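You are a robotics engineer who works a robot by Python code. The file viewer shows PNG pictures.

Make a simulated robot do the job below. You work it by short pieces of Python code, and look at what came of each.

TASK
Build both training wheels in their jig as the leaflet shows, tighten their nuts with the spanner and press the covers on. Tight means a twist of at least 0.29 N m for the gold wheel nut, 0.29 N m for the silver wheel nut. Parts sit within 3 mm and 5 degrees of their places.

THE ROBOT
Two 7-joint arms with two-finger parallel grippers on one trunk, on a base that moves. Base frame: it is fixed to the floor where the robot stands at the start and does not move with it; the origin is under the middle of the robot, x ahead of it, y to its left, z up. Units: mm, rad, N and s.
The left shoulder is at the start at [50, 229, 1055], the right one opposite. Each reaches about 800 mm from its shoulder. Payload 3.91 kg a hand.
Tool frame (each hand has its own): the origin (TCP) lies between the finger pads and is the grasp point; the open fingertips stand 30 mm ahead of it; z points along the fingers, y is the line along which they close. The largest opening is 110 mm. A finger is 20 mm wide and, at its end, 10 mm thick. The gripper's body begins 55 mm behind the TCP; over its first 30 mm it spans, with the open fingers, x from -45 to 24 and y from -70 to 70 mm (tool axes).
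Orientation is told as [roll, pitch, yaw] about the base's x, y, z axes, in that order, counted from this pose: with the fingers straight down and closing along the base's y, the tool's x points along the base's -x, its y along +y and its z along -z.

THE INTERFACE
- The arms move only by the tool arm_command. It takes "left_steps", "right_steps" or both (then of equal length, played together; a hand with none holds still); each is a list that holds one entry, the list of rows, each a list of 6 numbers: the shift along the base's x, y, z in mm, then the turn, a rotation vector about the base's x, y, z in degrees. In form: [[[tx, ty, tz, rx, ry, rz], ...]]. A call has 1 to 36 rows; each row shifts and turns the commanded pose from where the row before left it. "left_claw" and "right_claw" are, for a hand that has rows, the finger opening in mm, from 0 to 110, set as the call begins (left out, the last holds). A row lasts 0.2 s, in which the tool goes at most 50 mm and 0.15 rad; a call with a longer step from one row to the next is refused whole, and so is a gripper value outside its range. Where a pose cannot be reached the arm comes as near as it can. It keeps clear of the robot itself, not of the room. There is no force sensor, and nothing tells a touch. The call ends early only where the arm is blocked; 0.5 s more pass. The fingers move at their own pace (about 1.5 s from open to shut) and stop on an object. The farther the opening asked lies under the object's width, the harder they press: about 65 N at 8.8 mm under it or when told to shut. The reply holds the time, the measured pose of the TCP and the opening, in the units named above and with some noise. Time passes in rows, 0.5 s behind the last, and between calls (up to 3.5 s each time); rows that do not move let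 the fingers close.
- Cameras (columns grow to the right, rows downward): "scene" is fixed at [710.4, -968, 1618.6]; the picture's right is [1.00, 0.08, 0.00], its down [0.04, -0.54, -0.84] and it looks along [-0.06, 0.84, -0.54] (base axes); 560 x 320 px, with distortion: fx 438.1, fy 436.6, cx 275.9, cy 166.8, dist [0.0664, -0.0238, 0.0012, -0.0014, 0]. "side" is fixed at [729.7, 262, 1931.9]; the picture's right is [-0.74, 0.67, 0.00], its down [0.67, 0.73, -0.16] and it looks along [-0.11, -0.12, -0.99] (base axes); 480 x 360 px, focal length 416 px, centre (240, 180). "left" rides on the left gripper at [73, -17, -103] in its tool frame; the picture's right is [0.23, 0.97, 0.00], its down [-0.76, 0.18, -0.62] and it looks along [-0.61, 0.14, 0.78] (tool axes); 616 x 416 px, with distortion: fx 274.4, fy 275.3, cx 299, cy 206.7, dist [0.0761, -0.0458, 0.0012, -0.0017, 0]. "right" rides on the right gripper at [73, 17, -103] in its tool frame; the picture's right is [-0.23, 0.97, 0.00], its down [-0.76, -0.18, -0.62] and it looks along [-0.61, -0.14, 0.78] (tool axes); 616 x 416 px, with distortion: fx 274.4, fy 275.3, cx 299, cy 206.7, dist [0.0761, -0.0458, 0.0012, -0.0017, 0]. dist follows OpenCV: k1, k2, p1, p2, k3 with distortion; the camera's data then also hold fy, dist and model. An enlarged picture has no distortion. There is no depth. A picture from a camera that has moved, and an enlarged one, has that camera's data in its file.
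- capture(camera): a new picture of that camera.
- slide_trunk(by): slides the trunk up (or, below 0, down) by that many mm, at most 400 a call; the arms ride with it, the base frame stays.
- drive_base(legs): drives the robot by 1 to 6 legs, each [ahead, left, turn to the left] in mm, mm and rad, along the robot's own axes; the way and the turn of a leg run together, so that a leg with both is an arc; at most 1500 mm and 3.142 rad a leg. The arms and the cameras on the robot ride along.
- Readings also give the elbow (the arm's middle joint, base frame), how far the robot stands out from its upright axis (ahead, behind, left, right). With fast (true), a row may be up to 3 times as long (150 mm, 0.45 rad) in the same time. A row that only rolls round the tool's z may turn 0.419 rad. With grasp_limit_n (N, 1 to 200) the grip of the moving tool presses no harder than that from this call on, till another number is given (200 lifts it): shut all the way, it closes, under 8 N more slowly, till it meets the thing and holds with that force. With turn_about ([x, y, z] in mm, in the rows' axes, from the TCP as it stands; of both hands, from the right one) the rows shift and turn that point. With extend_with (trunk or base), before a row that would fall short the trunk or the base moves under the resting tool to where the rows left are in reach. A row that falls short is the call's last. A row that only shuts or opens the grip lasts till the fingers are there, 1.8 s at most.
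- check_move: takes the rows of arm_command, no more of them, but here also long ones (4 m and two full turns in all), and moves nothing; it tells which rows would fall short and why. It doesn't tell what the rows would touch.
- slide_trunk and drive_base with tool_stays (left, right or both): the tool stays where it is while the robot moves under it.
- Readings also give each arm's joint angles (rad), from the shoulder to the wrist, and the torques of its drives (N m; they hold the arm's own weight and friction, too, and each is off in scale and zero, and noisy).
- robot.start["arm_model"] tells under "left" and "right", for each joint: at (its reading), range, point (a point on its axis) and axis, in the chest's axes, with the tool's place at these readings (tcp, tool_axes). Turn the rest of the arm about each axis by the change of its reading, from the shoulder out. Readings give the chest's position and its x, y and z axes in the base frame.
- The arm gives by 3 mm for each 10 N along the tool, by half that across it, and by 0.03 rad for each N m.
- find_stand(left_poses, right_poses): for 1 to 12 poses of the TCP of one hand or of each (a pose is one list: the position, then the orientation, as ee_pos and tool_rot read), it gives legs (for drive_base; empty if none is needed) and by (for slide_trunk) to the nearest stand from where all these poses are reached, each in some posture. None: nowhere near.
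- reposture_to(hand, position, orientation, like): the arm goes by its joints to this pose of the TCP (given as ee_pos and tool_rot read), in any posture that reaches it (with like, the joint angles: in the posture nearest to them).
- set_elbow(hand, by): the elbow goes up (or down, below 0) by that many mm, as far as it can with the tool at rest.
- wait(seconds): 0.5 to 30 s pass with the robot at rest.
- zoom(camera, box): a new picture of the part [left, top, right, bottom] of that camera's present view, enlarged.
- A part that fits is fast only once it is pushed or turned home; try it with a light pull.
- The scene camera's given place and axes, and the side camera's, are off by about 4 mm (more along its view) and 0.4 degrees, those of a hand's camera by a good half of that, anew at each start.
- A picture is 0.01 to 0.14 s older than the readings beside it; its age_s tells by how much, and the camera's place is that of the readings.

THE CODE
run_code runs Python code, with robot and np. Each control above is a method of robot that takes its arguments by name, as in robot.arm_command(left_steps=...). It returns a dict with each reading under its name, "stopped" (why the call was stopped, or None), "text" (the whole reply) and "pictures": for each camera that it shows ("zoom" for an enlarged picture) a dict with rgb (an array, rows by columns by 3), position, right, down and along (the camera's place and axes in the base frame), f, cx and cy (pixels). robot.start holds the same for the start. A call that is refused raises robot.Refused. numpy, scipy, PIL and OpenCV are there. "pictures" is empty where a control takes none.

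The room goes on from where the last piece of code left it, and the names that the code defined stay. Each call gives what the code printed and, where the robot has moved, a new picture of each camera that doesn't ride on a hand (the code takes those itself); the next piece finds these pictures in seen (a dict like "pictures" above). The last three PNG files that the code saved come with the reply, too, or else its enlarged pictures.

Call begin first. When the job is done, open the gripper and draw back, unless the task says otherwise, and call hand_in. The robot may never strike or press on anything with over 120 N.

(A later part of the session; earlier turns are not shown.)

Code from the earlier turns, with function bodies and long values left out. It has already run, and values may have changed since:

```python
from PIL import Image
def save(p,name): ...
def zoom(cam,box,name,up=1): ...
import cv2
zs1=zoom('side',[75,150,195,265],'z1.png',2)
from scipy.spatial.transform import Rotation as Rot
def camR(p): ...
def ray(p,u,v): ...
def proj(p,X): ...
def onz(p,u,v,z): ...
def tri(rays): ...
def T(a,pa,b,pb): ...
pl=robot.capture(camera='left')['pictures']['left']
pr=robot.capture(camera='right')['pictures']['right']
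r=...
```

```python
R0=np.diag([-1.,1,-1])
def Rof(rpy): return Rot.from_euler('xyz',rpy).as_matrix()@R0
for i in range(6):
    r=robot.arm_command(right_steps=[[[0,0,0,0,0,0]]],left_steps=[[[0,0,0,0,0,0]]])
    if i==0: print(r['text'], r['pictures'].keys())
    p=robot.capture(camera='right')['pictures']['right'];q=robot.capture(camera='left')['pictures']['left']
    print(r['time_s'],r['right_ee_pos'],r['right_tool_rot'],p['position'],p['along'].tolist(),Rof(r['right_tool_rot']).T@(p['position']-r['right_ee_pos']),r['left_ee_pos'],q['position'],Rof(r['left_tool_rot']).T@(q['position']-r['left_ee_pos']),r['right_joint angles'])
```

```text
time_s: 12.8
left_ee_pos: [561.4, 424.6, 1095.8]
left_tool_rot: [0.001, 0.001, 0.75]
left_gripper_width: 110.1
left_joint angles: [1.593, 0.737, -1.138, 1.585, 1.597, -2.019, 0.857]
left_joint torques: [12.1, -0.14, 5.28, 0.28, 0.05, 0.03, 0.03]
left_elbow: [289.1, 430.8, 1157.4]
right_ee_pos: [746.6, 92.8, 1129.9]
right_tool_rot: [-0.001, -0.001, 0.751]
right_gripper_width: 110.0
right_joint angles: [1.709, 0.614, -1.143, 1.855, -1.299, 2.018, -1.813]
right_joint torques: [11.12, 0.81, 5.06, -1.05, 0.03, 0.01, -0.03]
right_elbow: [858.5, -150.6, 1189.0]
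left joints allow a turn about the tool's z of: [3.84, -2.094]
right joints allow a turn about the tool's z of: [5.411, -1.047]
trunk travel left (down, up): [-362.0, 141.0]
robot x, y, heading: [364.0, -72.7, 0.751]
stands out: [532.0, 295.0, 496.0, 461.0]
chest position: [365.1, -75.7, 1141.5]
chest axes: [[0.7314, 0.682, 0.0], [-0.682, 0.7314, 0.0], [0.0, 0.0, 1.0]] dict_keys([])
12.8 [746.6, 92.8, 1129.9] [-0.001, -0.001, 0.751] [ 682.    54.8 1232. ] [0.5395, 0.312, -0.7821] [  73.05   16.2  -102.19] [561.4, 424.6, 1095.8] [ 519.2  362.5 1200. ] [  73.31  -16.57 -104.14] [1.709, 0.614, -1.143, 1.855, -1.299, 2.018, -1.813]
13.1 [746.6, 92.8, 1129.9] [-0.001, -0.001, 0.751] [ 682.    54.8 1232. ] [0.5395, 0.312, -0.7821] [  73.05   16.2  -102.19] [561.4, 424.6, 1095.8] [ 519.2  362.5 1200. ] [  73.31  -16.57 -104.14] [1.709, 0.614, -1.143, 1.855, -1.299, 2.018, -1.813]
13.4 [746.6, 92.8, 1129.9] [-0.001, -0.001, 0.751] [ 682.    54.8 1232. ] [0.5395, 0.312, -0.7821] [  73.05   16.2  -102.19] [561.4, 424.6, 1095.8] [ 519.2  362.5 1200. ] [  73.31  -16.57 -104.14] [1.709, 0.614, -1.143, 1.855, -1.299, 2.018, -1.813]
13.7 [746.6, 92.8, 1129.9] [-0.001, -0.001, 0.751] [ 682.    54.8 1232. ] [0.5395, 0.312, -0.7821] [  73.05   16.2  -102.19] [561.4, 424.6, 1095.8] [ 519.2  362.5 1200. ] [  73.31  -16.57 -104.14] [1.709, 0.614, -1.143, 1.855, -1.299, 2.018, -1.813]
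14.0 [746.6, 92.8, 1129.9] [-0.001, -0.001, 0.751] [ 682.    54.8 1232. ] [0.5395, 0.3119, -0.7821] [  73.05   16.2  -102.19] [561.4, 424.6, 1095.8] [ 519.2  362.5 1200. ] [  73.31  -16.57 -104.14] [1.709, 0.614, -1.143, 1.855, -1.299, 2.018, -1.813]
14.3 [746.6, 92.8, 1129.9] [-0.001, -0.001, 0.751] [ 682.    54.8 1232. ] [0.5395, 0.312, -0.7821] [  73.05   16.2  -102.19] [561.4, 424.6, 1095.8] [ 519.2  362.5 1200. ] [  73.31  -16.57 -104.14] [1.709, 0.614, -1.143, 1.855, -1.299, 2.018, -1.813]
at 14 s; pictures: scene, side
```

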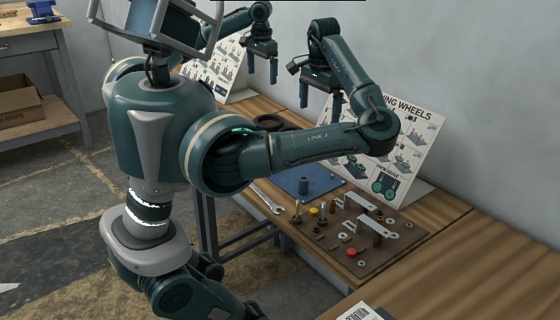

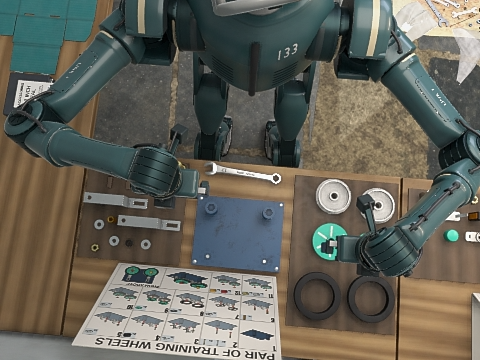

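```python
TH=0.7435
Q=Rot.from_euler('z',TH).as_matrix()   # table -> base
def Rz(a): return Rot.from_euler('z',a,degrees=True).as_matrix()
def Ry(a): return Rot.from_euler('y',a,degrees=True).as_matrix()
def Rx(a): return Rot.from_euler('x',a,degrees=True).as_matrix()
def D(yaw=0,pitch=0,roll=0): return Rz(yaw)@Ry(pitch)@Rx(roll)@R0
def toT(p):
    q=dict(p)
    for k in ('position','right','down','along'): q[k]=Q.T@np.array(p[k],float)
    return q
last=r
def meas(h,r=None):
    r=r or last
    return Q.T@np.array(r[h+'_ee_pos']), Q.T@Rof(r[h+'_tool_rot'])
def ypr(R): return Rot.from_matrix(R@R0.T).as_euler('xyz',degrees=True)[::-1]
cmd={}
def sync(h): cmd[h]=meas(h)
sync('left');sync('right')
LOG=[]
def rows_to(p0,R0_,p1,R1,step,rstep,n=None):
    dp=np.array(p1,float)-p0; rv=Rot.from_matrix(R1@R0_.T).as_rotvec()
    if n is None: n=max(1,int(np.ceil(np.linalg.norm(dp)/step-1e-9)),int(np.ceil(np.linalg.norm(rv)/rstep-1e-9)))
    return [list(map(float,np.r_[Q@dp/n,np.degrees(Q@rv)/n]))]*n
def report(h,r=None):
    r=r or last
    p,R=meas(h,r); e=p-cmd[h][0]; er=np.degrees(Rot.from_matrix(R@cmd[h][1].T).as_rotvec())
    print(f"{h} t={r['time_s']} pos {p} ypr {ypr(R)} err {e} rerr {er} w {r[h+'_gripper_width']} q {r[h+'_joint angles']}", ('STOP '+str(r['stopped'])) if r['stopped'] else '')
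def send(h,rows,claw=None,**kw):
    global last
    for i in range(0,len(rows),36):
        a={h+'_steps':[rows[i:i+36]]}
        if claw is not None and i==0: a[h+'_claw']=float(claw)
        last=robot.arm_command(**a,**kw)
        if last['stopped']: break
    return last
class Stop(Exception): pass
def go(h,p=None,R=None,claw=None,step=35,rstep=0.13,quiet=False,hold=0,dp=None,**kw):
    p0,Ra=cmd[h]
    p=p0.copy() if p is None else np.array(p,float)
    if dp is not None: p=p+np.array(dp,float)
    R=Ra if R is None else R
    rows=rows_to(p0,Ra,p,R,step,rstep)+[[0]*6]*hold
    r=send(h,rows,claw,**kw); cmd[h]=(p,R)
    m=meas(h); LOG.append((h,p,R,m[0],m[1]))
    if not quiet or r['stopped']: report(h)
    if r['stopped']:
        print(r['text']); raise Stop(r['stopped'])
    return m[0]-p
def chk(h,p,R=None):
    R=cmd[h][1] if R is None else R
    r=robot.check_move(**{h+'_steps':[rows_to(*cmd[h],p,R,1e9,1e9,1)]}); print(r['text'])
def cap(c): return toT(robot.capture(camera=c)['pictures'][c])
def zm(c,box): return toT(robot.zoom(camera=c,box=[float(b) for b in box])['pictures']['zoom'])
def show(ps,name,up=1,cols=None):
    if not isinstance(ps,(list,tuple)): ps=[ps]
    ims=[np.asarray(p['rgb'] if isinstance(p,dict) else p).astype(np.uint8) for p in ps]
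    ims=[cv2.resize(i,None,fx=up,fy=up,interpolation=cv2.INTER_CUBIC) if up!=1 else i for i in ims]
    cols=cols or min(len(ims),2); H=max(i.shape[0] for i in ims); W=max(i.shape[1] for i in ims)
    out=np.zeros((H*((len(ims)+cols-1)//cols),W*cols,3),np.uint8)
    for k,i in enumerate(ims): out[k//cols*H:k//cols*H+i.shape[0],k%cols*W:k%cols*W+i.shape[1]]=i
    Image.fromarray(out).save(name)
for n,v in dict(gbolt=[699.37,-1.66,882.76],sbolt=[771.27,-4.76,882.62],sl1=[800.59,48.62,848.03],sl2=[927.04,-17.66,847.88],yel=[746.38,38.26,818.07],red=[844.16,-121.93,818.65],postL=[612.49,247.04,863.59],postR=[713.34,136.72,862.58],pinL=[705.29,331.96,822.91]).items(): print(n,Q.T@v)
print(cmd)
go('right',[630,-382,990],D(0))
p=cap('right'); show(p,'a.png',2)
```

```text
gbolt [ 513.69 -474.6   882.76]
sbolt [ 564.51 -525.55  882.62]
sl1 [ 622.23 -506.1   848.03]
sl2 [ 670.44 -640.48  847.88]
yel [ 575.31 -477.04  818.07]
red [ 538.86 -661.14  818.65]
postL [ 618.07 -232.73  863.59]
postR [ 617.63 -382.2   862.58]
pinL [ 743.86 -233.03  822.91]
{'left': (array([ 700.65,  -67.44, 1095.8 ]), array([[-1.  , -0.01, -0.  ],
       [-0.01,  1.  ,  0.  ],
       [ 0.  ,  0.  , -1.  ]])), 'right': (array([ 612.39, -437.04, 1129.9 ]), array([[-1.  , -0.01,  0.  ],
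       [-0.01,  1.  , -0.  ],
       [-0.  , -0.  , -1.  ]]))}
right t=15.8 pos [ 629.86 -381.1   989.4 ] ypr [-0.03  0.06 -0.17] err [-0.14  0.9  -0.6 ] rerr [-0.17  0.06 -0.03] w 110.0 q [1.618, 0.532, -1.511, 1.88, -1.504, 1.642, -1.784]
at 16 s; pictures: scene, side, a.png
```

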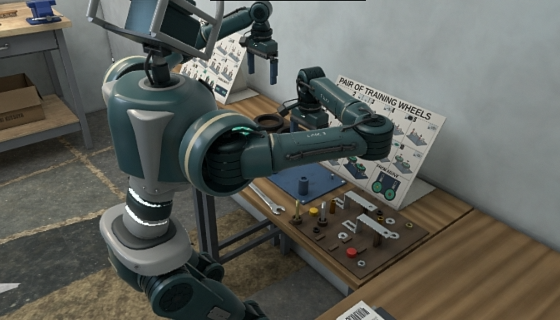

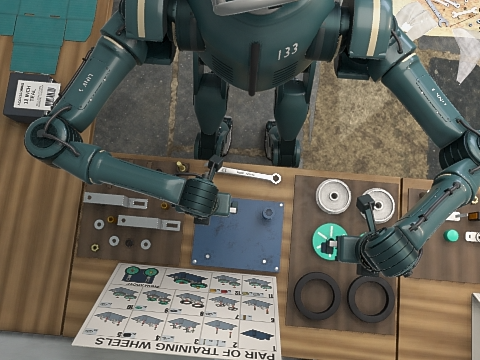

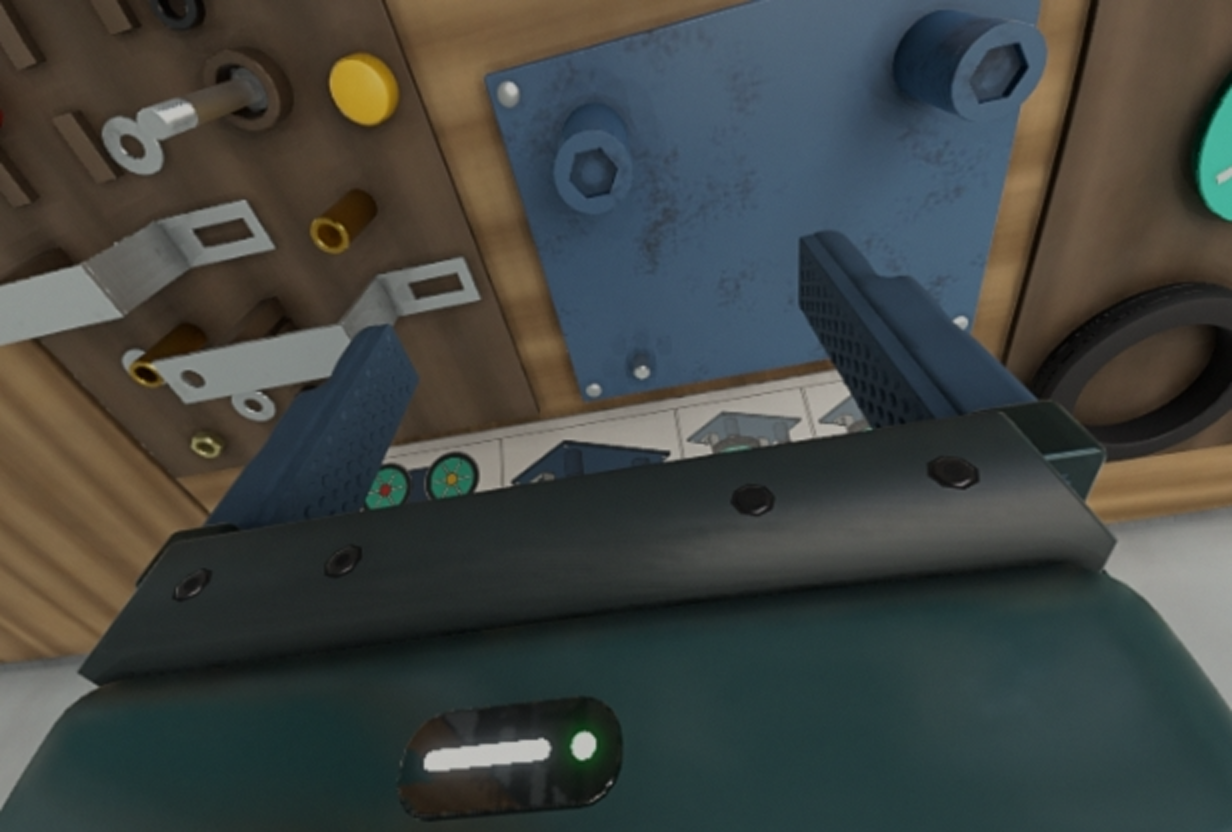

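```python
def zat(c,X,mm=None,px=None,base=None):
    base=base or cap(c)
    uv=proj(base,X)[0]
    if px is None:
        px=mm*base['f']/np.dot(np.array(X)-base['position'],base['along'])
    H,W=base['rgb'].shape[:2]
    hh=px/2; hw=hh*W/H
    return zm(c,[max(0,uv[0]-hw),max(0,uv[1]-hh),min(W,uv[0]+hw),min(H,uv[1]+hh)])
a=zm('right',[245,50,348,119]); b=zm('right',[45,15,160,95]); c=zm('right',[380,100,500,190]); d=zm('right',[110,150,230,240])
for z in (a,b,c,d): print({k:v for k,v in z.items() if k!='rgb'},z['rgb'].shape)
show([a,b,c,d],'a.png')
```

```text
{'position': array([ 556.76, -364.42, 1093.  ]), 'right': array([ 0.23,  0.97, -0.  ]), 'down': array([ 0.76, -0.18,  0.62]), 'along': array([ 0.6 , -0.14, -0.78]), 'f': 1655.7, 'cx': 322.2, 'cy': 932.9, 'age_s': 0.102} (417, 616, 3)
{'position': array([ 556.76, -364.42, 1093.  ]), 'right': array([ 0.23,  0.97, -0.  ]), 'down': array([ 0.76, -0.18,  0.62]), 'along': array([ 0.6 , -0.14, -0.78]), 'f': 1449.0, 'cx': 1316.5, 'cy': 987.7, 'age_s': 0.102} (417, 616, 3)
{'position': array([ 556.76, -364.42, 1093.  ]), 'right': array([ 0.23,  0.97, -0.  ]), 'down': array([ 0.76, -0.18,  0.62]), 'along': array([ 0.6 , -0.14, -0.78]), 'f': 1292.3, 'cx': -343.2, 'cy': 494.4, 'age_s': 0.102} (417, 616, 3)
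{'position': array([ 556.76, -364.42, 1093.  ]), 'right': array([ 0.23,  0.97, -0.  ]), 'down': array([ 0.76, -0.18,  0.62]), 'along': array([ 0.6 , -0.14, -0.78]), 'f': 1284.6, 'cx': 898.4, 'cy': 262.7, 'age_s': 0.102} (417, 616, 3)
at 16 s; pictures: a.png
```

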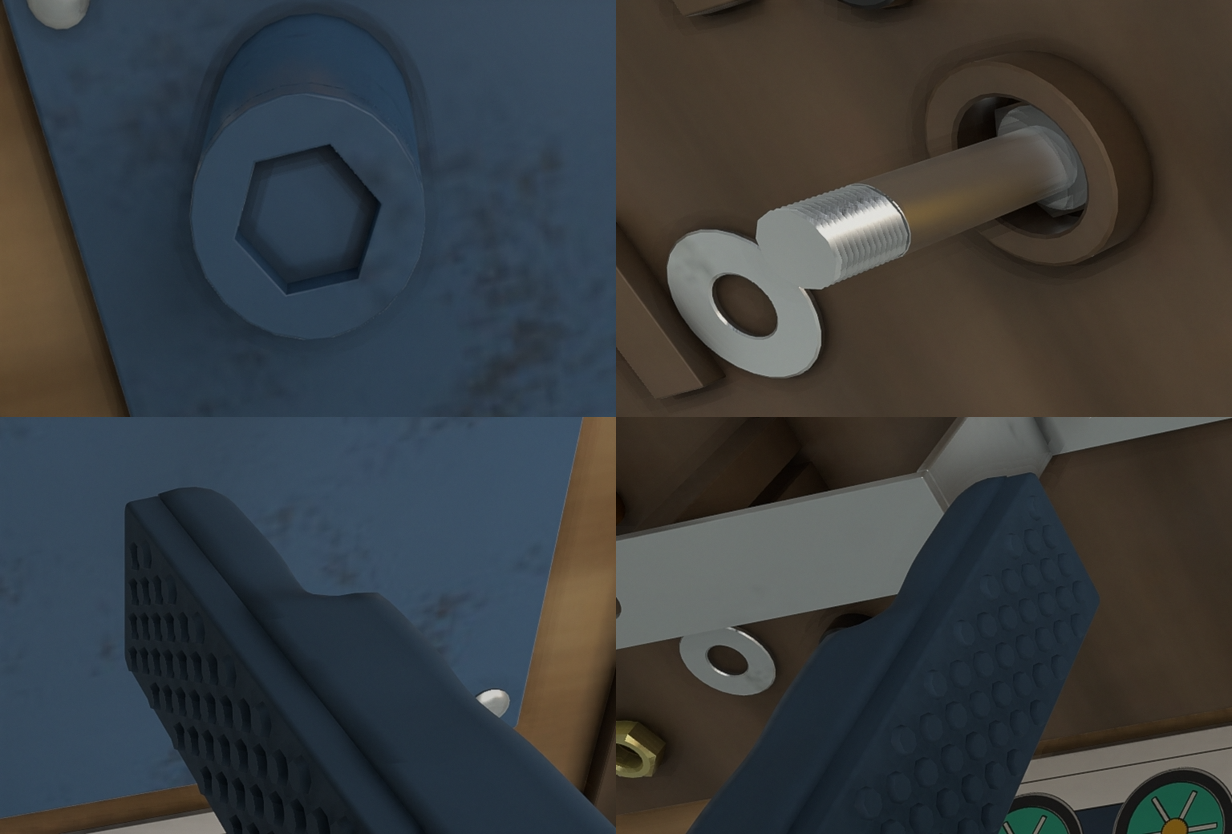

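```python
from scipy.ndimage import map_coordinates, gaussian_filter, gaussian_filter1d
from scipy.optimize import least_squares
def basis(n):
    n=np.array(n,float);n/=np.linalg.norm(n)
    a=np.array([1.,0,0]) if abs(n[0])<0.9 else np.array([0,1.,0])
    u=a-n*(a@n);u/=np.linalg.norm(u);return u,np.cross(n,u),n
def circ(C,r,t,n=(0,0,1)):
    u,v,_=basis(n); return np.array(C,float)+r*(np.outer(np.cos(t),u)+np.outer(np.sin(t),v))
def edges(p,uv,nrm,S,pol=0,chan=None,prior=None):
    im=np.asarray(p['rgb'],float)
    s=np.arange(-S-2,S+2.01,0.5)
    tan=np.c_[-nrm[:,1],nrm[:,0]]
    prof=0
    for k in (-1.5,0,1.5):
        P=uv[:,None,:]+k*tan[:,None,:]+s[None,:,None]*nrm[:,None,:]-0.5
        prof=prof+np.stack([map_coordinates(im[...,c],[P[...,1],P[...,0]],order=1,mode='nearest') for c in range(3)],-1)/3
    g=gaussian_filter1d(prof,1.6,axis=1,order=1)*2
    if chan is not None: g=g@np.array(chan,float); g=np.abs(g) if pol==0 else g*pol
    elif pol==0: g=np.linalg.norm(g,axis=2)/1.732
    else: g=g.mean(2)*pol
    g=g[:,3:-3]; s=s[3:-3]
    gw=g*np.exp(-0.5*(s/(prior or 1.2*S))**2)[None]
    i=np.clip(gw.argmax(1),1,len(s)-2); k=np.arange(len(uv))
    a,b,c=g[k,i-1],g[k,i],g[k,i+1]; den=a-2*b+c
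    off=np.where(den<-1e-9,0.5*(a-c)/np.where(den<-1e-9,den,-1),0)
    so=s[i]+np.clip(off,-1,1)*0.5
    H,W=im.shape[:2]; E=uv+so[:,None]*nrm
    ok=(E[:,0]>3)&(E[:,0]<W-3)&(E[:,1]>3)&(E[:,1]<H-3)&(b>1.0)&(np.abs(so)<S)
    return E,b,ok
def backplane(p,E,C,n=(0,0,1)):
    n=np.array(n,float)
    d=np.c_[(E[:,0]-p['cx'])/p['f'],(E[:,1]-p['cy'])/p['f'],np.ones(len(E))]@camR(p)
    return p['position']+d*(((np.array(C)-p['position'])@n)/(d@n))[:,None]
def fitc(p,C,r,S=(3,1.2,0.5),pol=0,arcs=None,fixr=False,n=(0,0,1),chan=None,N=120,draw=None):
    """circle fit in the plane through C; S: search widths in mm; arcs: list of (deg0,deg1)"""
    C=np.array(C,float); u,v,n=basis(n)
    t=np.linspace(0,2*np.pi,N,endpoint=False) if arcs is None else np.concatenate([np.radians(np.linspace(a,b,max(6,int(N*abs(b-a)/360)))) for a,b in arcs])
    for s in S:
        uv=proj(p,circ(C,r,t,n)); tg=proj(p,circ(C,r,t+1e-3,n))-uv; nr=np.c_[tg[:,1],-tg[:,0]]; nr/=np.linalg.norm(nr,axis=1)[:,None]
        out=proj(p,circ(C,r+.1,t,n))-uv; nr*=np.sign((nr*out).sum(1))[:,None]
        sc=p['f']/((C-p['position'])@p['along'])
        E,b,ok=edges(p,uv,nr,max(2,s*sc),pol,chan)
        if ok.sum()<6: return None
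        X=backplane(p,E[ok],C,n)-C; x=X@u;y=X@v
        f=lambda q:np.hypot(x-q[0],y-q[1])-(r if fixr else q[2])
        q=np.array([0,0,r],float)
        for fs in (s/3,max(0.05,s/10)):
            q=least_squares(f,q,loss='cauchy',f_scale=fs).x
        res=f(q); C=C+q[0]*u+q[1]*v
        if not fixr: r=q[2]
    inl=np.abs(res)<0.15
    if draw is not None:
        for e,k in zip(E[ok],inl): cv2.circle(draw,(int(e[0]),int(e[1])),1,(0,255,0) if k else (255,0,0),-1)
        c=proj(p,C)[0]; cv2.drawMarker(draw,(int(c[0]),int(c[1])),(255,255,0),cv2.MARKER_CROSS,9,1)
    return dict(C=C,r=float(r),inl=round(inl.sum()/len(t),2),rms=round(float(np.sqrt(np.mean(res[inl]**2))) if inl.any() else 9,3))
def img(p): return np.ascontiguousarray(np.asarray(p['rgb']).astype(np.uint8))
def side_pt(z,u,v,h): return Q.T@onz(z,u/2,v/2,h)
FE={'w1':side_pt(zs1,483,227,807),'w2':side_pt(zs1,255,465,807),'w3':side_pt(zs1,349,568,807),'w4':side_pt(zs1,547,591,807)}
print(FE)
go('right',[620,-590,965],D(0))
b=cap('right'); ims=[]
for k in FE:
    z=zat('right',FE[k],mm=45,base=b); im=img(z)
    print(k,fitc(z,FE[k],13,S=(5,2,0.6),pol=-1,draw=im)); ims.append(im)
show(ims,'a.png'); show(b,'b.png',2)
```

```text
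{'w1': array([ 575.15, -600.14,  807.  ]), 'w2': array([ 686.46, -684.77,  807.  ]), 'w3': array([ 726.48, -638.54,  807.  ]), 'w4': array([ 728.78, -552.97,  807.  ])}
right t=17.5 pos [ 619.4  -588.98  964.  ] ypr [-0.03  0.    0.23] err [-0.6   1.02 -1.  ] rerr [ 0.23 -0.   -0.03] w 110.0 q [1.529, 1.162, -1.485, 2.033, -1.562, 1.618, -2.264] 
w1 {'C': array([ 572.99, -598.31,  807.  ]), 'r': 12.606680235035515, 'inl': np.float64(0.87), 'rms': 0.064}
w2 {'C': array([ 681.86, -682.1 ,  807.  ]), 'r': 12.64704909920825, 'inl': np.float64(0.92), 'rms': 0.055}
w3 {'C': array([ 721.38, -637.19,  807.  ]), 'r': 12.65162577413774, 'inl': np.float64(0.86), 'rms': 0.057}
w4 {'C': array([ 724.3, -553.2,  807. ]), 'r': 12.718600761672784, 'inl': np.float64(0.57), 'rms': 0.05}
at 17 s; pictures: scene, side, a.png, b.png
```

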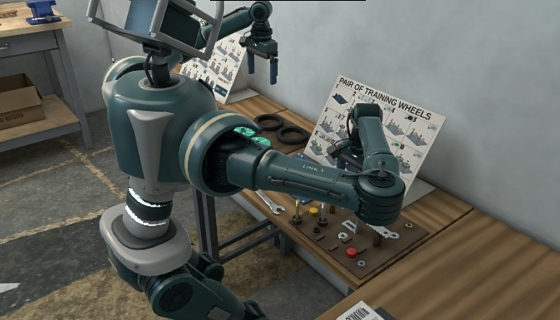

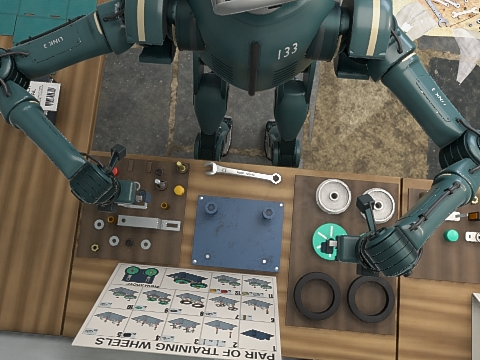

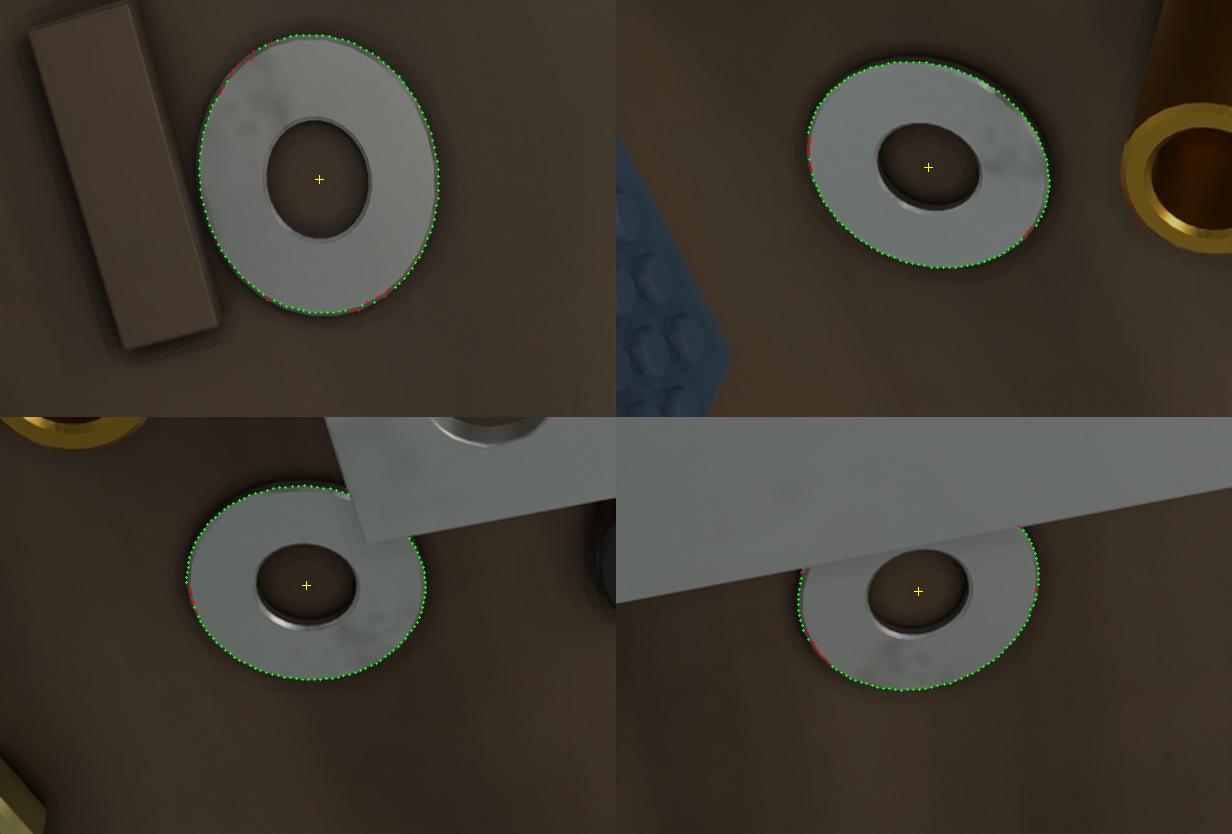

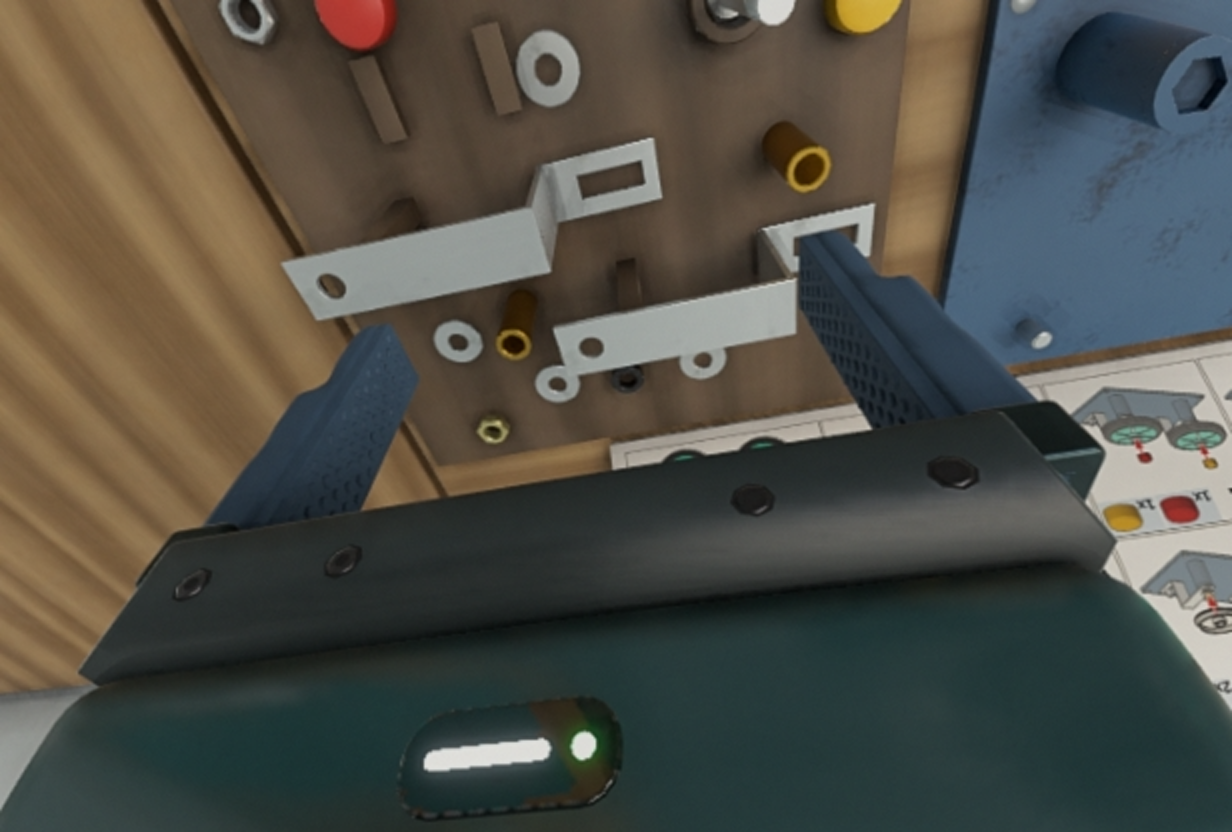

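```python
FEAT={'w1':([573,-598.3,807],12.6),'w2':([682,-682,807],12.6),'w3':([721.5,-637,807],12.6),'w4':([724.3,-553,807],12.6),
      's1':([621,-506,848],7.6),'s2':([668,-640,848],7.6)}
def visible(b,X):
    c=camR(b)@(np.array(X)-b['position'])
    if c[2]<30 or abs(c[0]/c[2])>1.0 or abs(c[1]/c[2])>0.8: return False
    u,v=proj(b,X)[0]; return 25<u<590 and 22<v<235
CAL={'right':[],'left':[]}
def calview(h,FEAT,ims=None):
    b=cap(h); obs={}
    for k,(X,r) in FEAT.items():
        if not visible(b,X): continue
        z=zat(h,X,mm=max(40,3.2*r),base=b); im=img(z)
        f=fitc(z,X,r,S=(6,2.5,0.6),pol=-1,draw=im)
        if f and f['inl']>0.7 and abs(f['r']-r)<0.5:
            c=camR(z)@(f['C']-z['position']); obs[k]=c[:2]/c[2]
            if ims is not None: ims.append(im[::2,::2])
    CAL[h].append(dict(cam=(b['position'],camR(b).T),ee=meas(h),cmd=cmd[h],obs=obs))
    print(list(obs))
ims=[]
for p_,y,pi,ro in [([680,-610,965],0,0,0),([670,-640,960],25,0,0),([660,-640,960],-30,0,0),([650,-660,960],-60,0,0),([640,-660,965],-90,0,0),([620,-650,960],-135,0,0),([610,-620,965],-175,0,0),([620,-620,1000],-175,15,0),([650,-620,1000],-90,0,15),([650,-620,970],-90,15,-15),([660,-600,1000],0,15,0),([680,-600,960],0,-10,15),([680,-640,960],0,0,-15)]:
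    go('right',p_,D(y,pi,ro),hold=2); calview('right',FEAT,ims)
show(ims[:24],'a.png',cols=4)
```

```text
right t=18.5 pos [ 678.3  -609.72  965.8 ] ypr [-0.03  0.11  0.11] err [-1.7   0.28  0.8 ] rerr [ 0.11  0.11 -0.03] w 110.0 q [1.545, 1.061, -1.506, 1.768, -1.573, 1.614, -2.428] 
['w2', 'w3', 'w4', 's2']
right t=19.8 pos [ 668.85 -639.21  960.5 ] ypr [24.95  0.06  0.11] err [-1.15  0.79  0.5 ] rerr [ 0.08  0.1  -0.05] w 110.0 q [1.524, 1.141, -1.494, 1.78, -1.58, 1.607, -2.934] 
['w2', 'w3', 'w4', 's1', 's2']
right t=21.9 pos [ 659.33 -638.33  960.9 ] ypr [-30.11  -0.17   0.  ] err [-0.67  1.67  0.9 ] rerr [-0.09 -0.15 -0.11] w 110.0 q [1.504, 1.169, -1.482, 1.827, -1.59, 1.6, -1.953] 
['w2', 'w3', 'w4', 's2']
right t=23.4 pos [ 649.42 -660.19  961.  ] ypr [-60.07  -0.17   0.23] err [-0.58 -0.19  1.  ] rerr [-0.03 -0.28 -0.07] w 110.0 q [1.485, 1.229, -1.459, 1.841, -1.593, 1.606, -1.475] 
['w2', 'w3', 's2']
right t=24.9 pos [ 639.8  -658.82  965.7 ] ypr [-89.98   0.23  -0.17] err [-0.2   1.18  0.7 ] rerr [0.23 0.17 0.02] w 110.0 q [1.473, 1.257, -1.433, 1.881, -1.583, 1.623, -0.944] 
['w1', 'w2', 'w3']
right t=26.9 pos [ 618.87 -648.94  961.4 ] ypr [-135.13    0.34    0.06] err [-1.13  1.06  1.4 ] rerr [ 0.2  -0.28 -0.13] w 110.0 q [1.452, 1.299, -1.436, 1.977, -1.593, 1.599, -0.098] 
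['w1', 'w2', 's2']
right t=28.7 pos [ 610.01 -618.39  965.3 ] ypr [-175.18    0.17    0.17] err [0.01 1.61 0.3 ] rerr [-0.16 -0.19 -0.18] w 110.0 q [1.475, 1.257, -1.419, 2.049, -1.571, 1.639, 0.712] 
['w1', 's1']
right t=30.0 pos [ 619.36 -618.42 1000.  ] ypr [-175.12   15.18   -0.11] err [-0.64  1.58  0.  ] rerr [ 0.13 -0.17 -0.09] w 110.0 q [1.504, 1.36, -1.351, 2.183, -1.67, 1.51, 0.74] 
['w1', 'w2', 's1', 's2']
right t=33.0 pos [ 648.47 -618.97 1000.8 ] ypr [-89.93  -0.11  15.07] err [-1.53  1.03  0.8 ] rerr [-0.11 -0.07  0.07] w 110.0 q [1.491, 1.269, -1.346, 2.075, -1.712, 1.531, -0.766] 
['w1', 'w2', 'w3', 's2']
right t=34.6 pos [ 648.69 -617.55  970.9 ] ypr [-90.15  15.24 -14.9 ] err [-1.31  2.45  0.9 ] rerr [ 0.24 -0.1  -0.18] w 110.0 q [1.391, 1.098, -1.346, 1.62, -1.288, 1.735, -1.045] 
['w1', 'w2']
right t=37.4 pos [ 659.51 -597.2  1000.1 ] ypr [-0.09 15.07  0.29] err [-0.49  2.8   0.1 ] rerr [ 0.28  0.07 -0.16] w 110.0 q [1.545, 0.96, -1.445, 1.637, -1.403, 1.873, -2.423] 
['w1', 'w2', 'w3', 'w4', 's1', 's2']
right t=38.9 pos [ 680.1  -598.61  960.7 ] ypr [ 0.14 -9.74 15.01] err [0.1  1.39 0.7 ] rerr [0.01 0.26 0.15] w 110.0 q [1.396, 1.208, -1.374, 1.857, -1.508, 1.332, -2.529] 
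['w2', 'w3', 'w4', 's2']
right t=40.9 pos [ 678.06 -637.9   960.5 ] ypr [ -0.09   0.17 -14.9 ] err [-1.94  2.1   0.5 ] rerr [ 0.1   0.17 -0.09] w 110.0 q [1.508, 1.019, -1.496, 1.784, -1.785, 1.78, -2.395] 
['w2', 'w3', 's2']
at 41 s; pictures: scene, side, a.png
```

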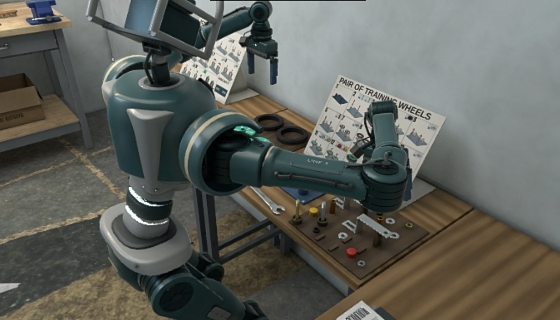

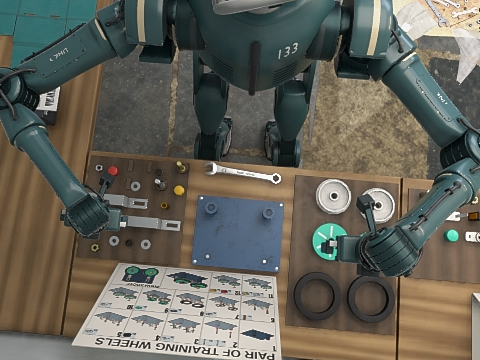

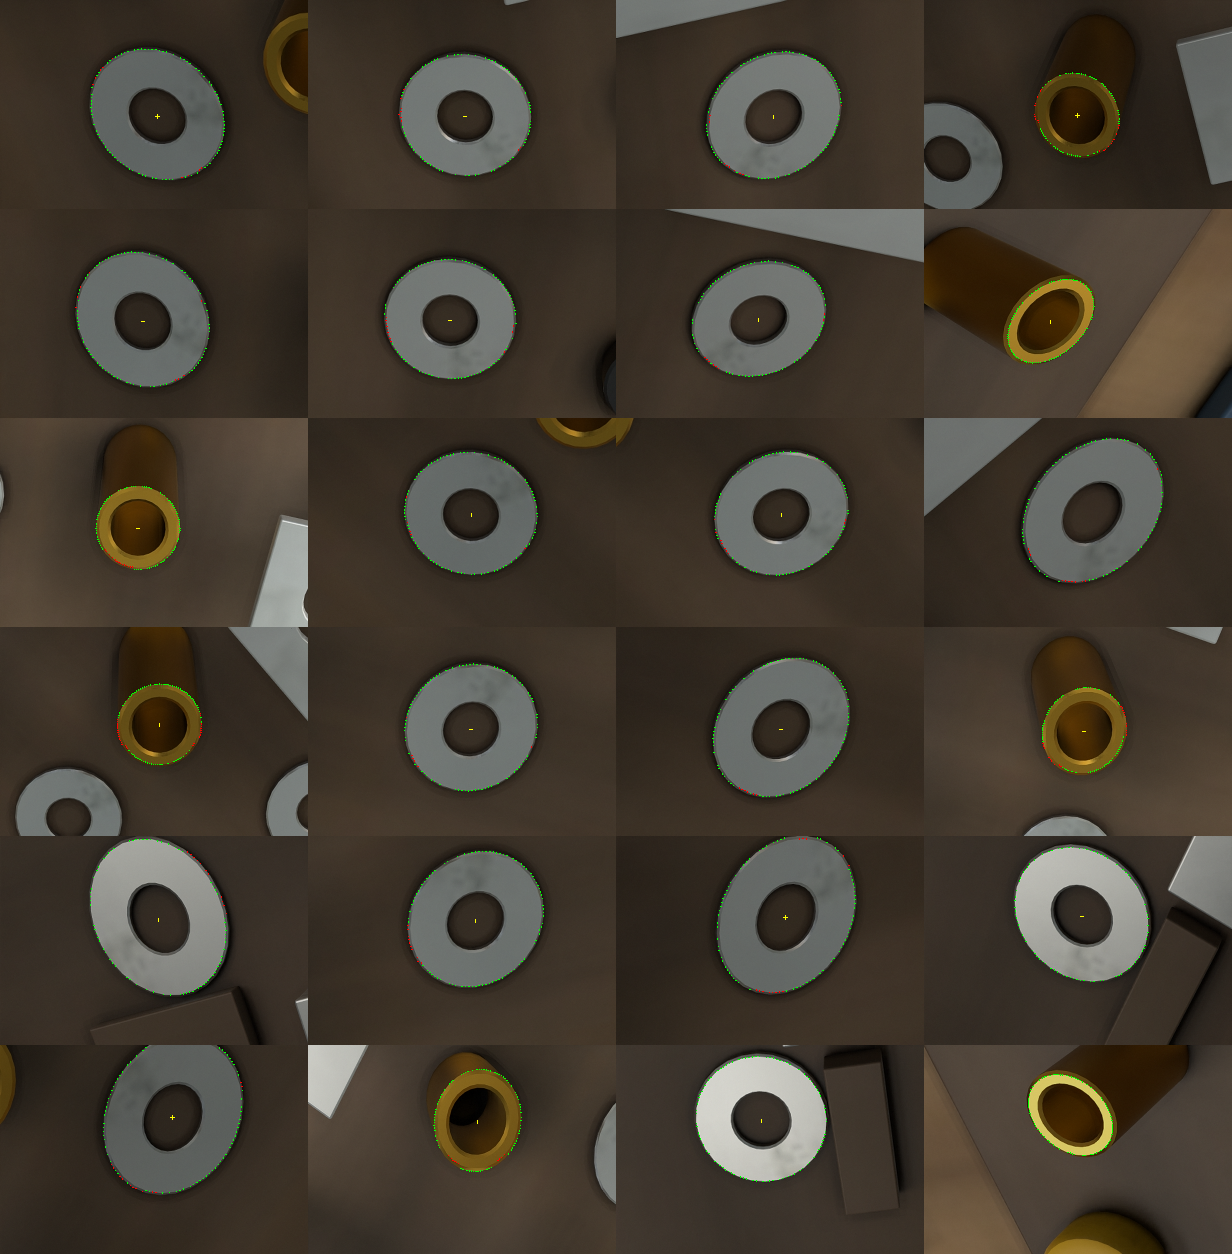

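```python
def nomcam(h):
    # nominal camera in tool frame, from the reported poses
    Rs=[v['ee'][1].T@v['cam'][1] for v in CAL[h]]; ts=[v['ee'][1].T@(v['cam'][0]-v['ee'][0]) for v in CAL[h]]
    Rm=Rot.from_matrix(Rs).mean().as_matrix()
    print('t',np.mean(ts,0),np.std(ts,0),'rot sd',np.degrees(np.std([Rot.from_matrix(Rm.T@x).as_rotvec() for x in Rs],0)))
    return np.mean(ts,0),Rm
NOM={}
NOM['right']=nomcam('right')
def toolpose(v,src,h):
    t,Rm=NOM[h]
    if src=='cam':
        R=v['cam'][1]@Rm.T; return v['cam'][0]-R@t,R
    return v[src]
def BA(h,src,FEAT,fixed={}):
    keys=[k for k in FEAT if k not in fixed]; t,Rm=NOM[h]
    def f(x):
        Rc=Rm@Rot.from_rotvec(x[3:6]).as_matrix(); tc=t+x[:3]; out=[]
        P=dict(zip(keys,x[6:].reshape(-1,3))); P.update(fixed)
        for v in CAL[h]:
            p,R=toolpose(v,src,h)
            for k,o in v['obs'].items():
                c=(R@Rc).T@(P[k]-p-R@tc); out+=list(c[:2]-o*c[2])
        return np.r_[out,x[:3]/10]
    x0=np.r_[np.zeros(6),np.array([FEAT[k][0] for k in keys],float).ravel()]
    s=least_squares(f,x0); J=s.jac; sd=np.sqrt(np.diag(np.linalg.pinv(J.T@J)))*np.std(s.fun)
    print(src,'rms',np.std(s.fun).round(3),'dt',s.x[:3],'sd',sd[:3],'drot',np.degrees(s.x[3:6]),np.degrees(sd[3:6]))
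    print(s.x[6:].reshape(-1,3)); return s
for src in ('cmd','ee','cam'): BA('right',src,FEAT)
for a,b_ in (('ee','cmd'),('cam','cmd'),('cam','ee')):
    d=np.array([toolpose(v,a,'right')[0]-toolpose(v,b_,'right')[0] for v in CAL['right']]); print(a,b_,d.mean(0),d.std(0))
```

```text
t [  72.73   17.03 -102.65] [0.81 1.41 0.39] rot sd [0.1  0.09 0.07]
cmd rms 0.534 dt [-0.45  2.25 -4.7 ] sd [0.84 0.88 0.77] drot [-0.18  0.09 -0.55] [0.18 0.16 0.13]
[[ 575.76 -599.35  805.13]
 [ 688.58 -683.49  805.5 ]
 [ 727.89 -636.79  807.15]
 [ 729.01 -551.46  808.64]
 [ 624.25 -507.8   849.67]
 [ 673.34 -641.13  847.43]]
ee rms 0.474 dt [ 1.39  2.53 -4.19] sd [0.75 0.79 0.69] drot [-0.59 -0.21  0.  ] [0.16 0.14 0.11]
[[ 575.23 -596.5   805.64]
 [ 686.88 -682.58  805.86]
 [ 727.17 -636.63  806.68]
 [ 730.39 -550.3   806.  ]
 [ 624.97 -503.03  844.72]
 [ 672.34 -640.36  846.28]]
cam rms 0.777 dt [-1.8  -2.15 -5.96] sd [1.23 1.3  1.11] drot [0.31 0.58 0.11] [0.27 0.23 0.19]
[[ 575.13 -597.69  805.36]
 [ 687.49 -683.71  803.04]
 [ 728.62 -637.01  802.48]
 [ 730.69 -550.    804.66]
 [ 624.73 -507.32  851.14]
 [ 672.25 -641.16  846.76]]
ee cmd [-0.86  1.37  0.66] [0.63 0.79 0.37]
cam cmd [-1.01  0.85  0.61] [0.95 1.11 0.73]
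cam ee [-0.14 -0.52 -0.05] [0.94 1.14 0.47]
at 41 s; pictures: none, as the robot has not moved
```

```python
go('right',[640,-780,1000],D(0))
FV={'right':[],'left':[]}
for w in (110,70,40,15,0):
    go('right',claw=w,hold=3)
    z=zm('right',[170,95,450,235]); FV['right'].append((last['right_gripper_width'],z))
show([z for w,z in FV['right']][:4],'a.png')
z0=zm('right',[250,120,353,190]); 
go('right',claw=25,hold=3); z1=zm('right',[240,115,370,203])
show([z0,z1],'b.png',1.6,cols=1)
```

```text
right t=42.4 pos [ 639.12 -779.24  998.8 ] ypr [ 0.2  -0.    0.11] err [-0.88  0.76 -1.2 ] rerr [0.11 0.   0.2 ] w 110.0 q [1.518, 1.391, -1.37, 1.632, -1.571, 1.719, -2.899] 
right t=43.2 pos [ 639.24 -778.81  998.9 ] ypr [ 0.2   0.   -0.11] err [-0.76  1.19 -1.1 ] rerr [-0.11 -0.    0.2 ] w 110.0 q [1.518, 1.389, -1.37, 1.634, -1.573, 1.721, -2.896] 
right t=44.8 pos [ 639.24 -778.81  998.9 ] ypr [ 0.2   0.   -0.11] err [-0.76  1.19 -1.1 ] rerr [-0.11 -0.    0.2 ] w 70.0 q [1.518, 1.389, -1.37, 1.634, -1.573, 1.721, -2.896] 
right t=46.2 pos [ 639.32 -778.88  998.9 ] ypr [ 0.2   0.   -0.11] err [-0.68  1.12 -1.1 ] rerr [-0.11 -0.    0.2 ] w 39.9 q [1.518, 1.389, -1.37, 1.634, -1.573, 1.721, -2.896] 
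right t=47.6 pos [ 639.24 -778.81  998.9 ] ypr [ 0.2   0.   -0.11] err [-0.76  1.19 -1.1 ] rerr [-0.11 -0.    0.2 ] w 15.0 q [1.518, 1.389, -1.37, 1.634, -1.573, 1.721, -2.896] 
right t=48.8 pos [ 639.24 -778.81  998.9 ] ypr [ 0.2   0.   -0.11] err [-0.76  1.19 -1.1 ] rerr [-0.11 -0.    0.2 ] w 0.1 q [1.518, 1.389, -1.37, 1.634, -1.573, 1.721, -2.896] 
right t=50.2 pos [ 639.24 -778.81  998.9 ] ypr [ 0.2   0.   -0.11] err [-0.76  1.19 -1.1 ] rerr [-0.11 -0.    0.2 ] w 24.9 q [1.518, 1.389, -1.37, 1.634, -1.573, 1.721, -2.896]
at 50 s; pictures: scene, side, a.png, b.png
```

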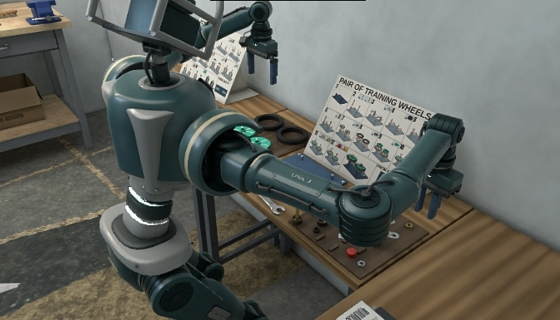

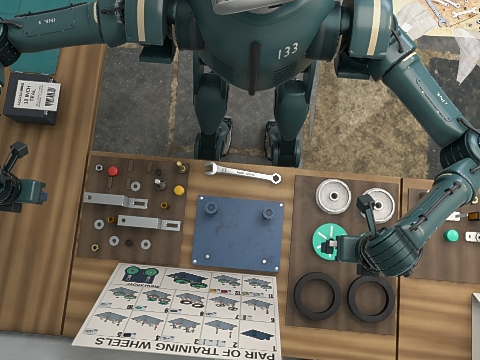

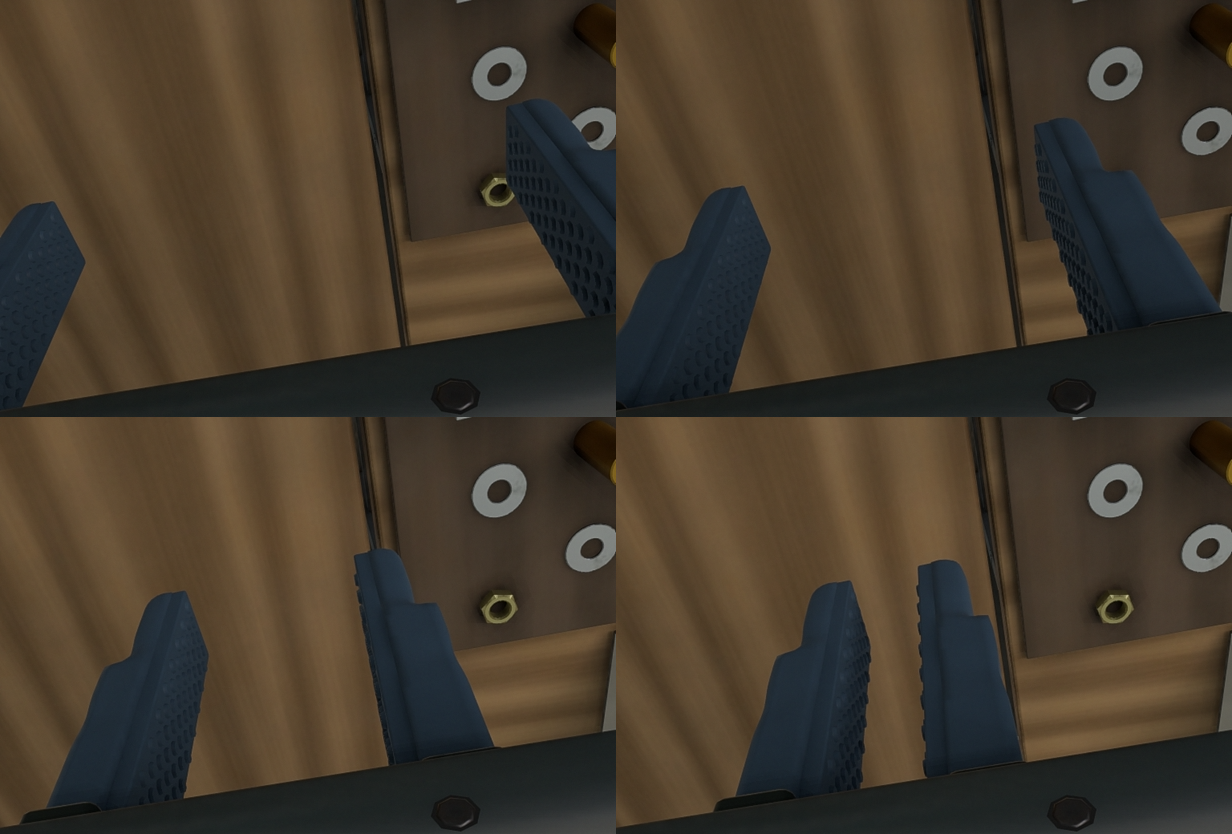

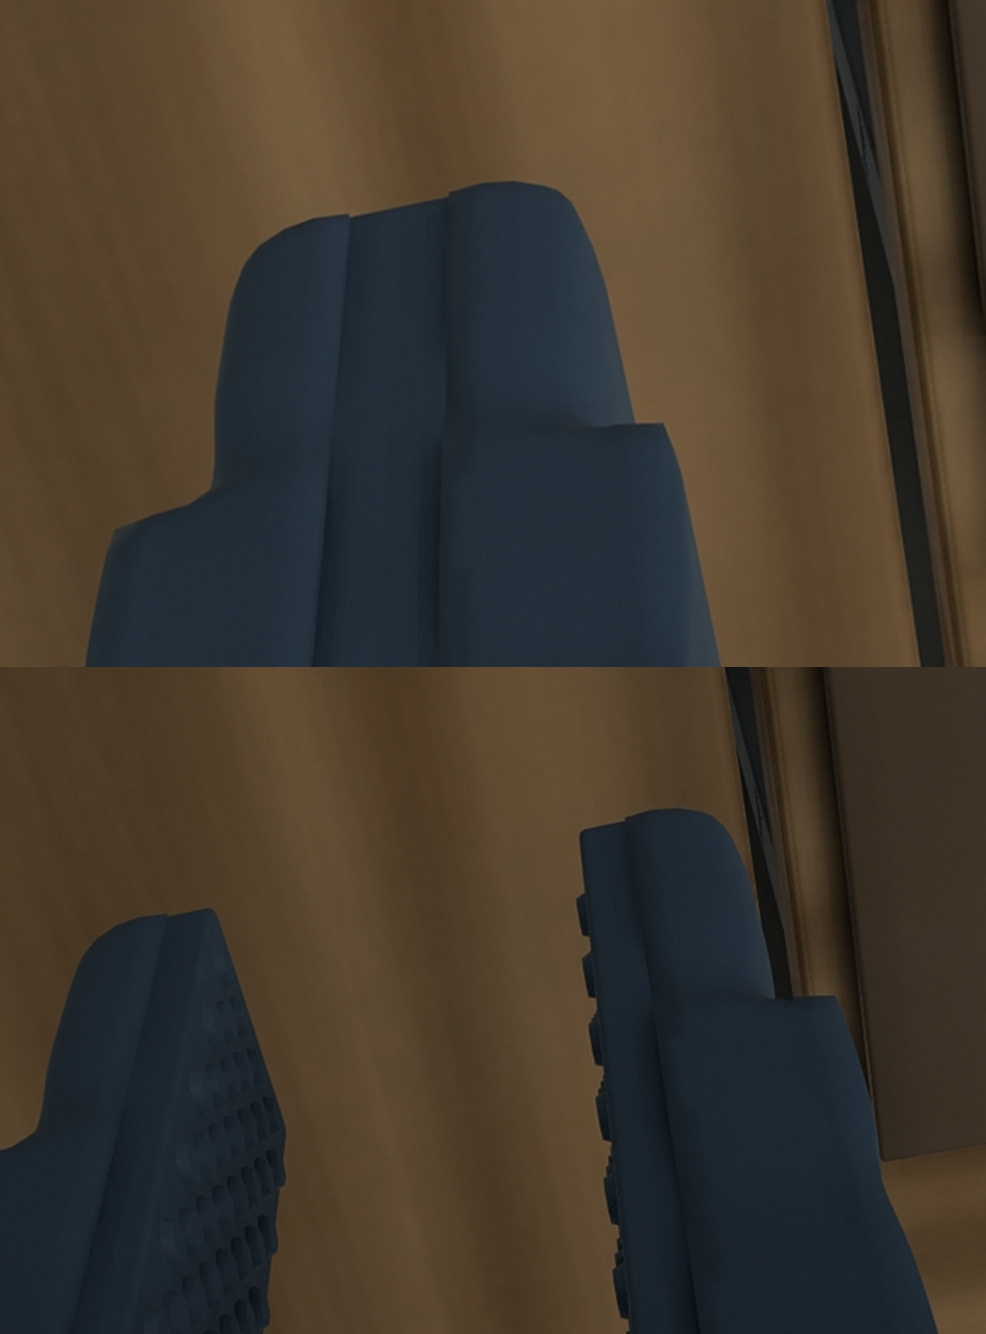

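```python
CAM={'right':(NOM['right'][0]+np.array([0,2,-4.]),NOM['right'][1])}
def astool(z,h,cam=None):
    t,Rc=cam or CAM[h]; q=dict(z); q['position']=t; q['right'],q['down'],q['along']=Rc.T; return q
def padsegs(w,hw=10,zt=30):
    S=[]
    for s in (-1,1):
        y=s*w/2
        S.append(('tip',s,np.array([7,y,zt]),np.array([-7,y,zt])))
        S.append(('far',s,np.array([-hw,y,zt-3]),np.array([-hw,y,zt-32])))
        S.append(('neartip',s,np.array([hw,y+s*0.9,zt]),np.array([hw,y+s*2.3,zt])))
    return S
def lineedges(p,A,B,S,N=30,**kw):
    uv=proj(p,A+np.linspace(0,1,N)[:,None]*(B-A)); tg=uv[-1]-uv[0]; tg/=np.linalg.norm(tg)
    return edges(p,uv,np.tile([tg[1],-tg[0]],(N,1)),S,**kw)
go('right',[640,-860,1000],D(-40),hold=3)
FV['right']=[]
def fingerviews(h):
    FV[h]=[]
    for w in (110,85,60,30):
        go(h,claw=w,hold=3,quiet=True); w=last[h+'_gripper_width']; b=astool(cap(h),h)
        for s in (-1,1):
            z=zat(h,[0,s*w/2,17],px=80,base=b); FV[h].append((w,s,z))
fingerviews('right')
def drawpads(h):
    ims=[]
    for w,s,z in FV[h]:
        im=img(z); q=astool(z,h)
        for nm,s2,A,B in padsegs(w):
            if s2==s:
                a,b=proj(q,[A,B]); cv2.line(im,tuple(map(int,a)),tuple(map(int,b)),(255,255,0),1)
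        ims.append(im)
    return ims
show(drawpads('right')[:6],'a.png')
```

```text
right t=52.1 pos [ 638.32 -857.97  999.6 ] ypr [-40.19   0.29   0.17] err [-1.68  2.03 -0.4 ] rerr [ 0.32  0.11 -0.19] w 24.9 q [1.492, 1.403, -1.351, 1.381, -1.604, 1.712, -2.461]
at 58 s; pictures: scene, side, a.png
```

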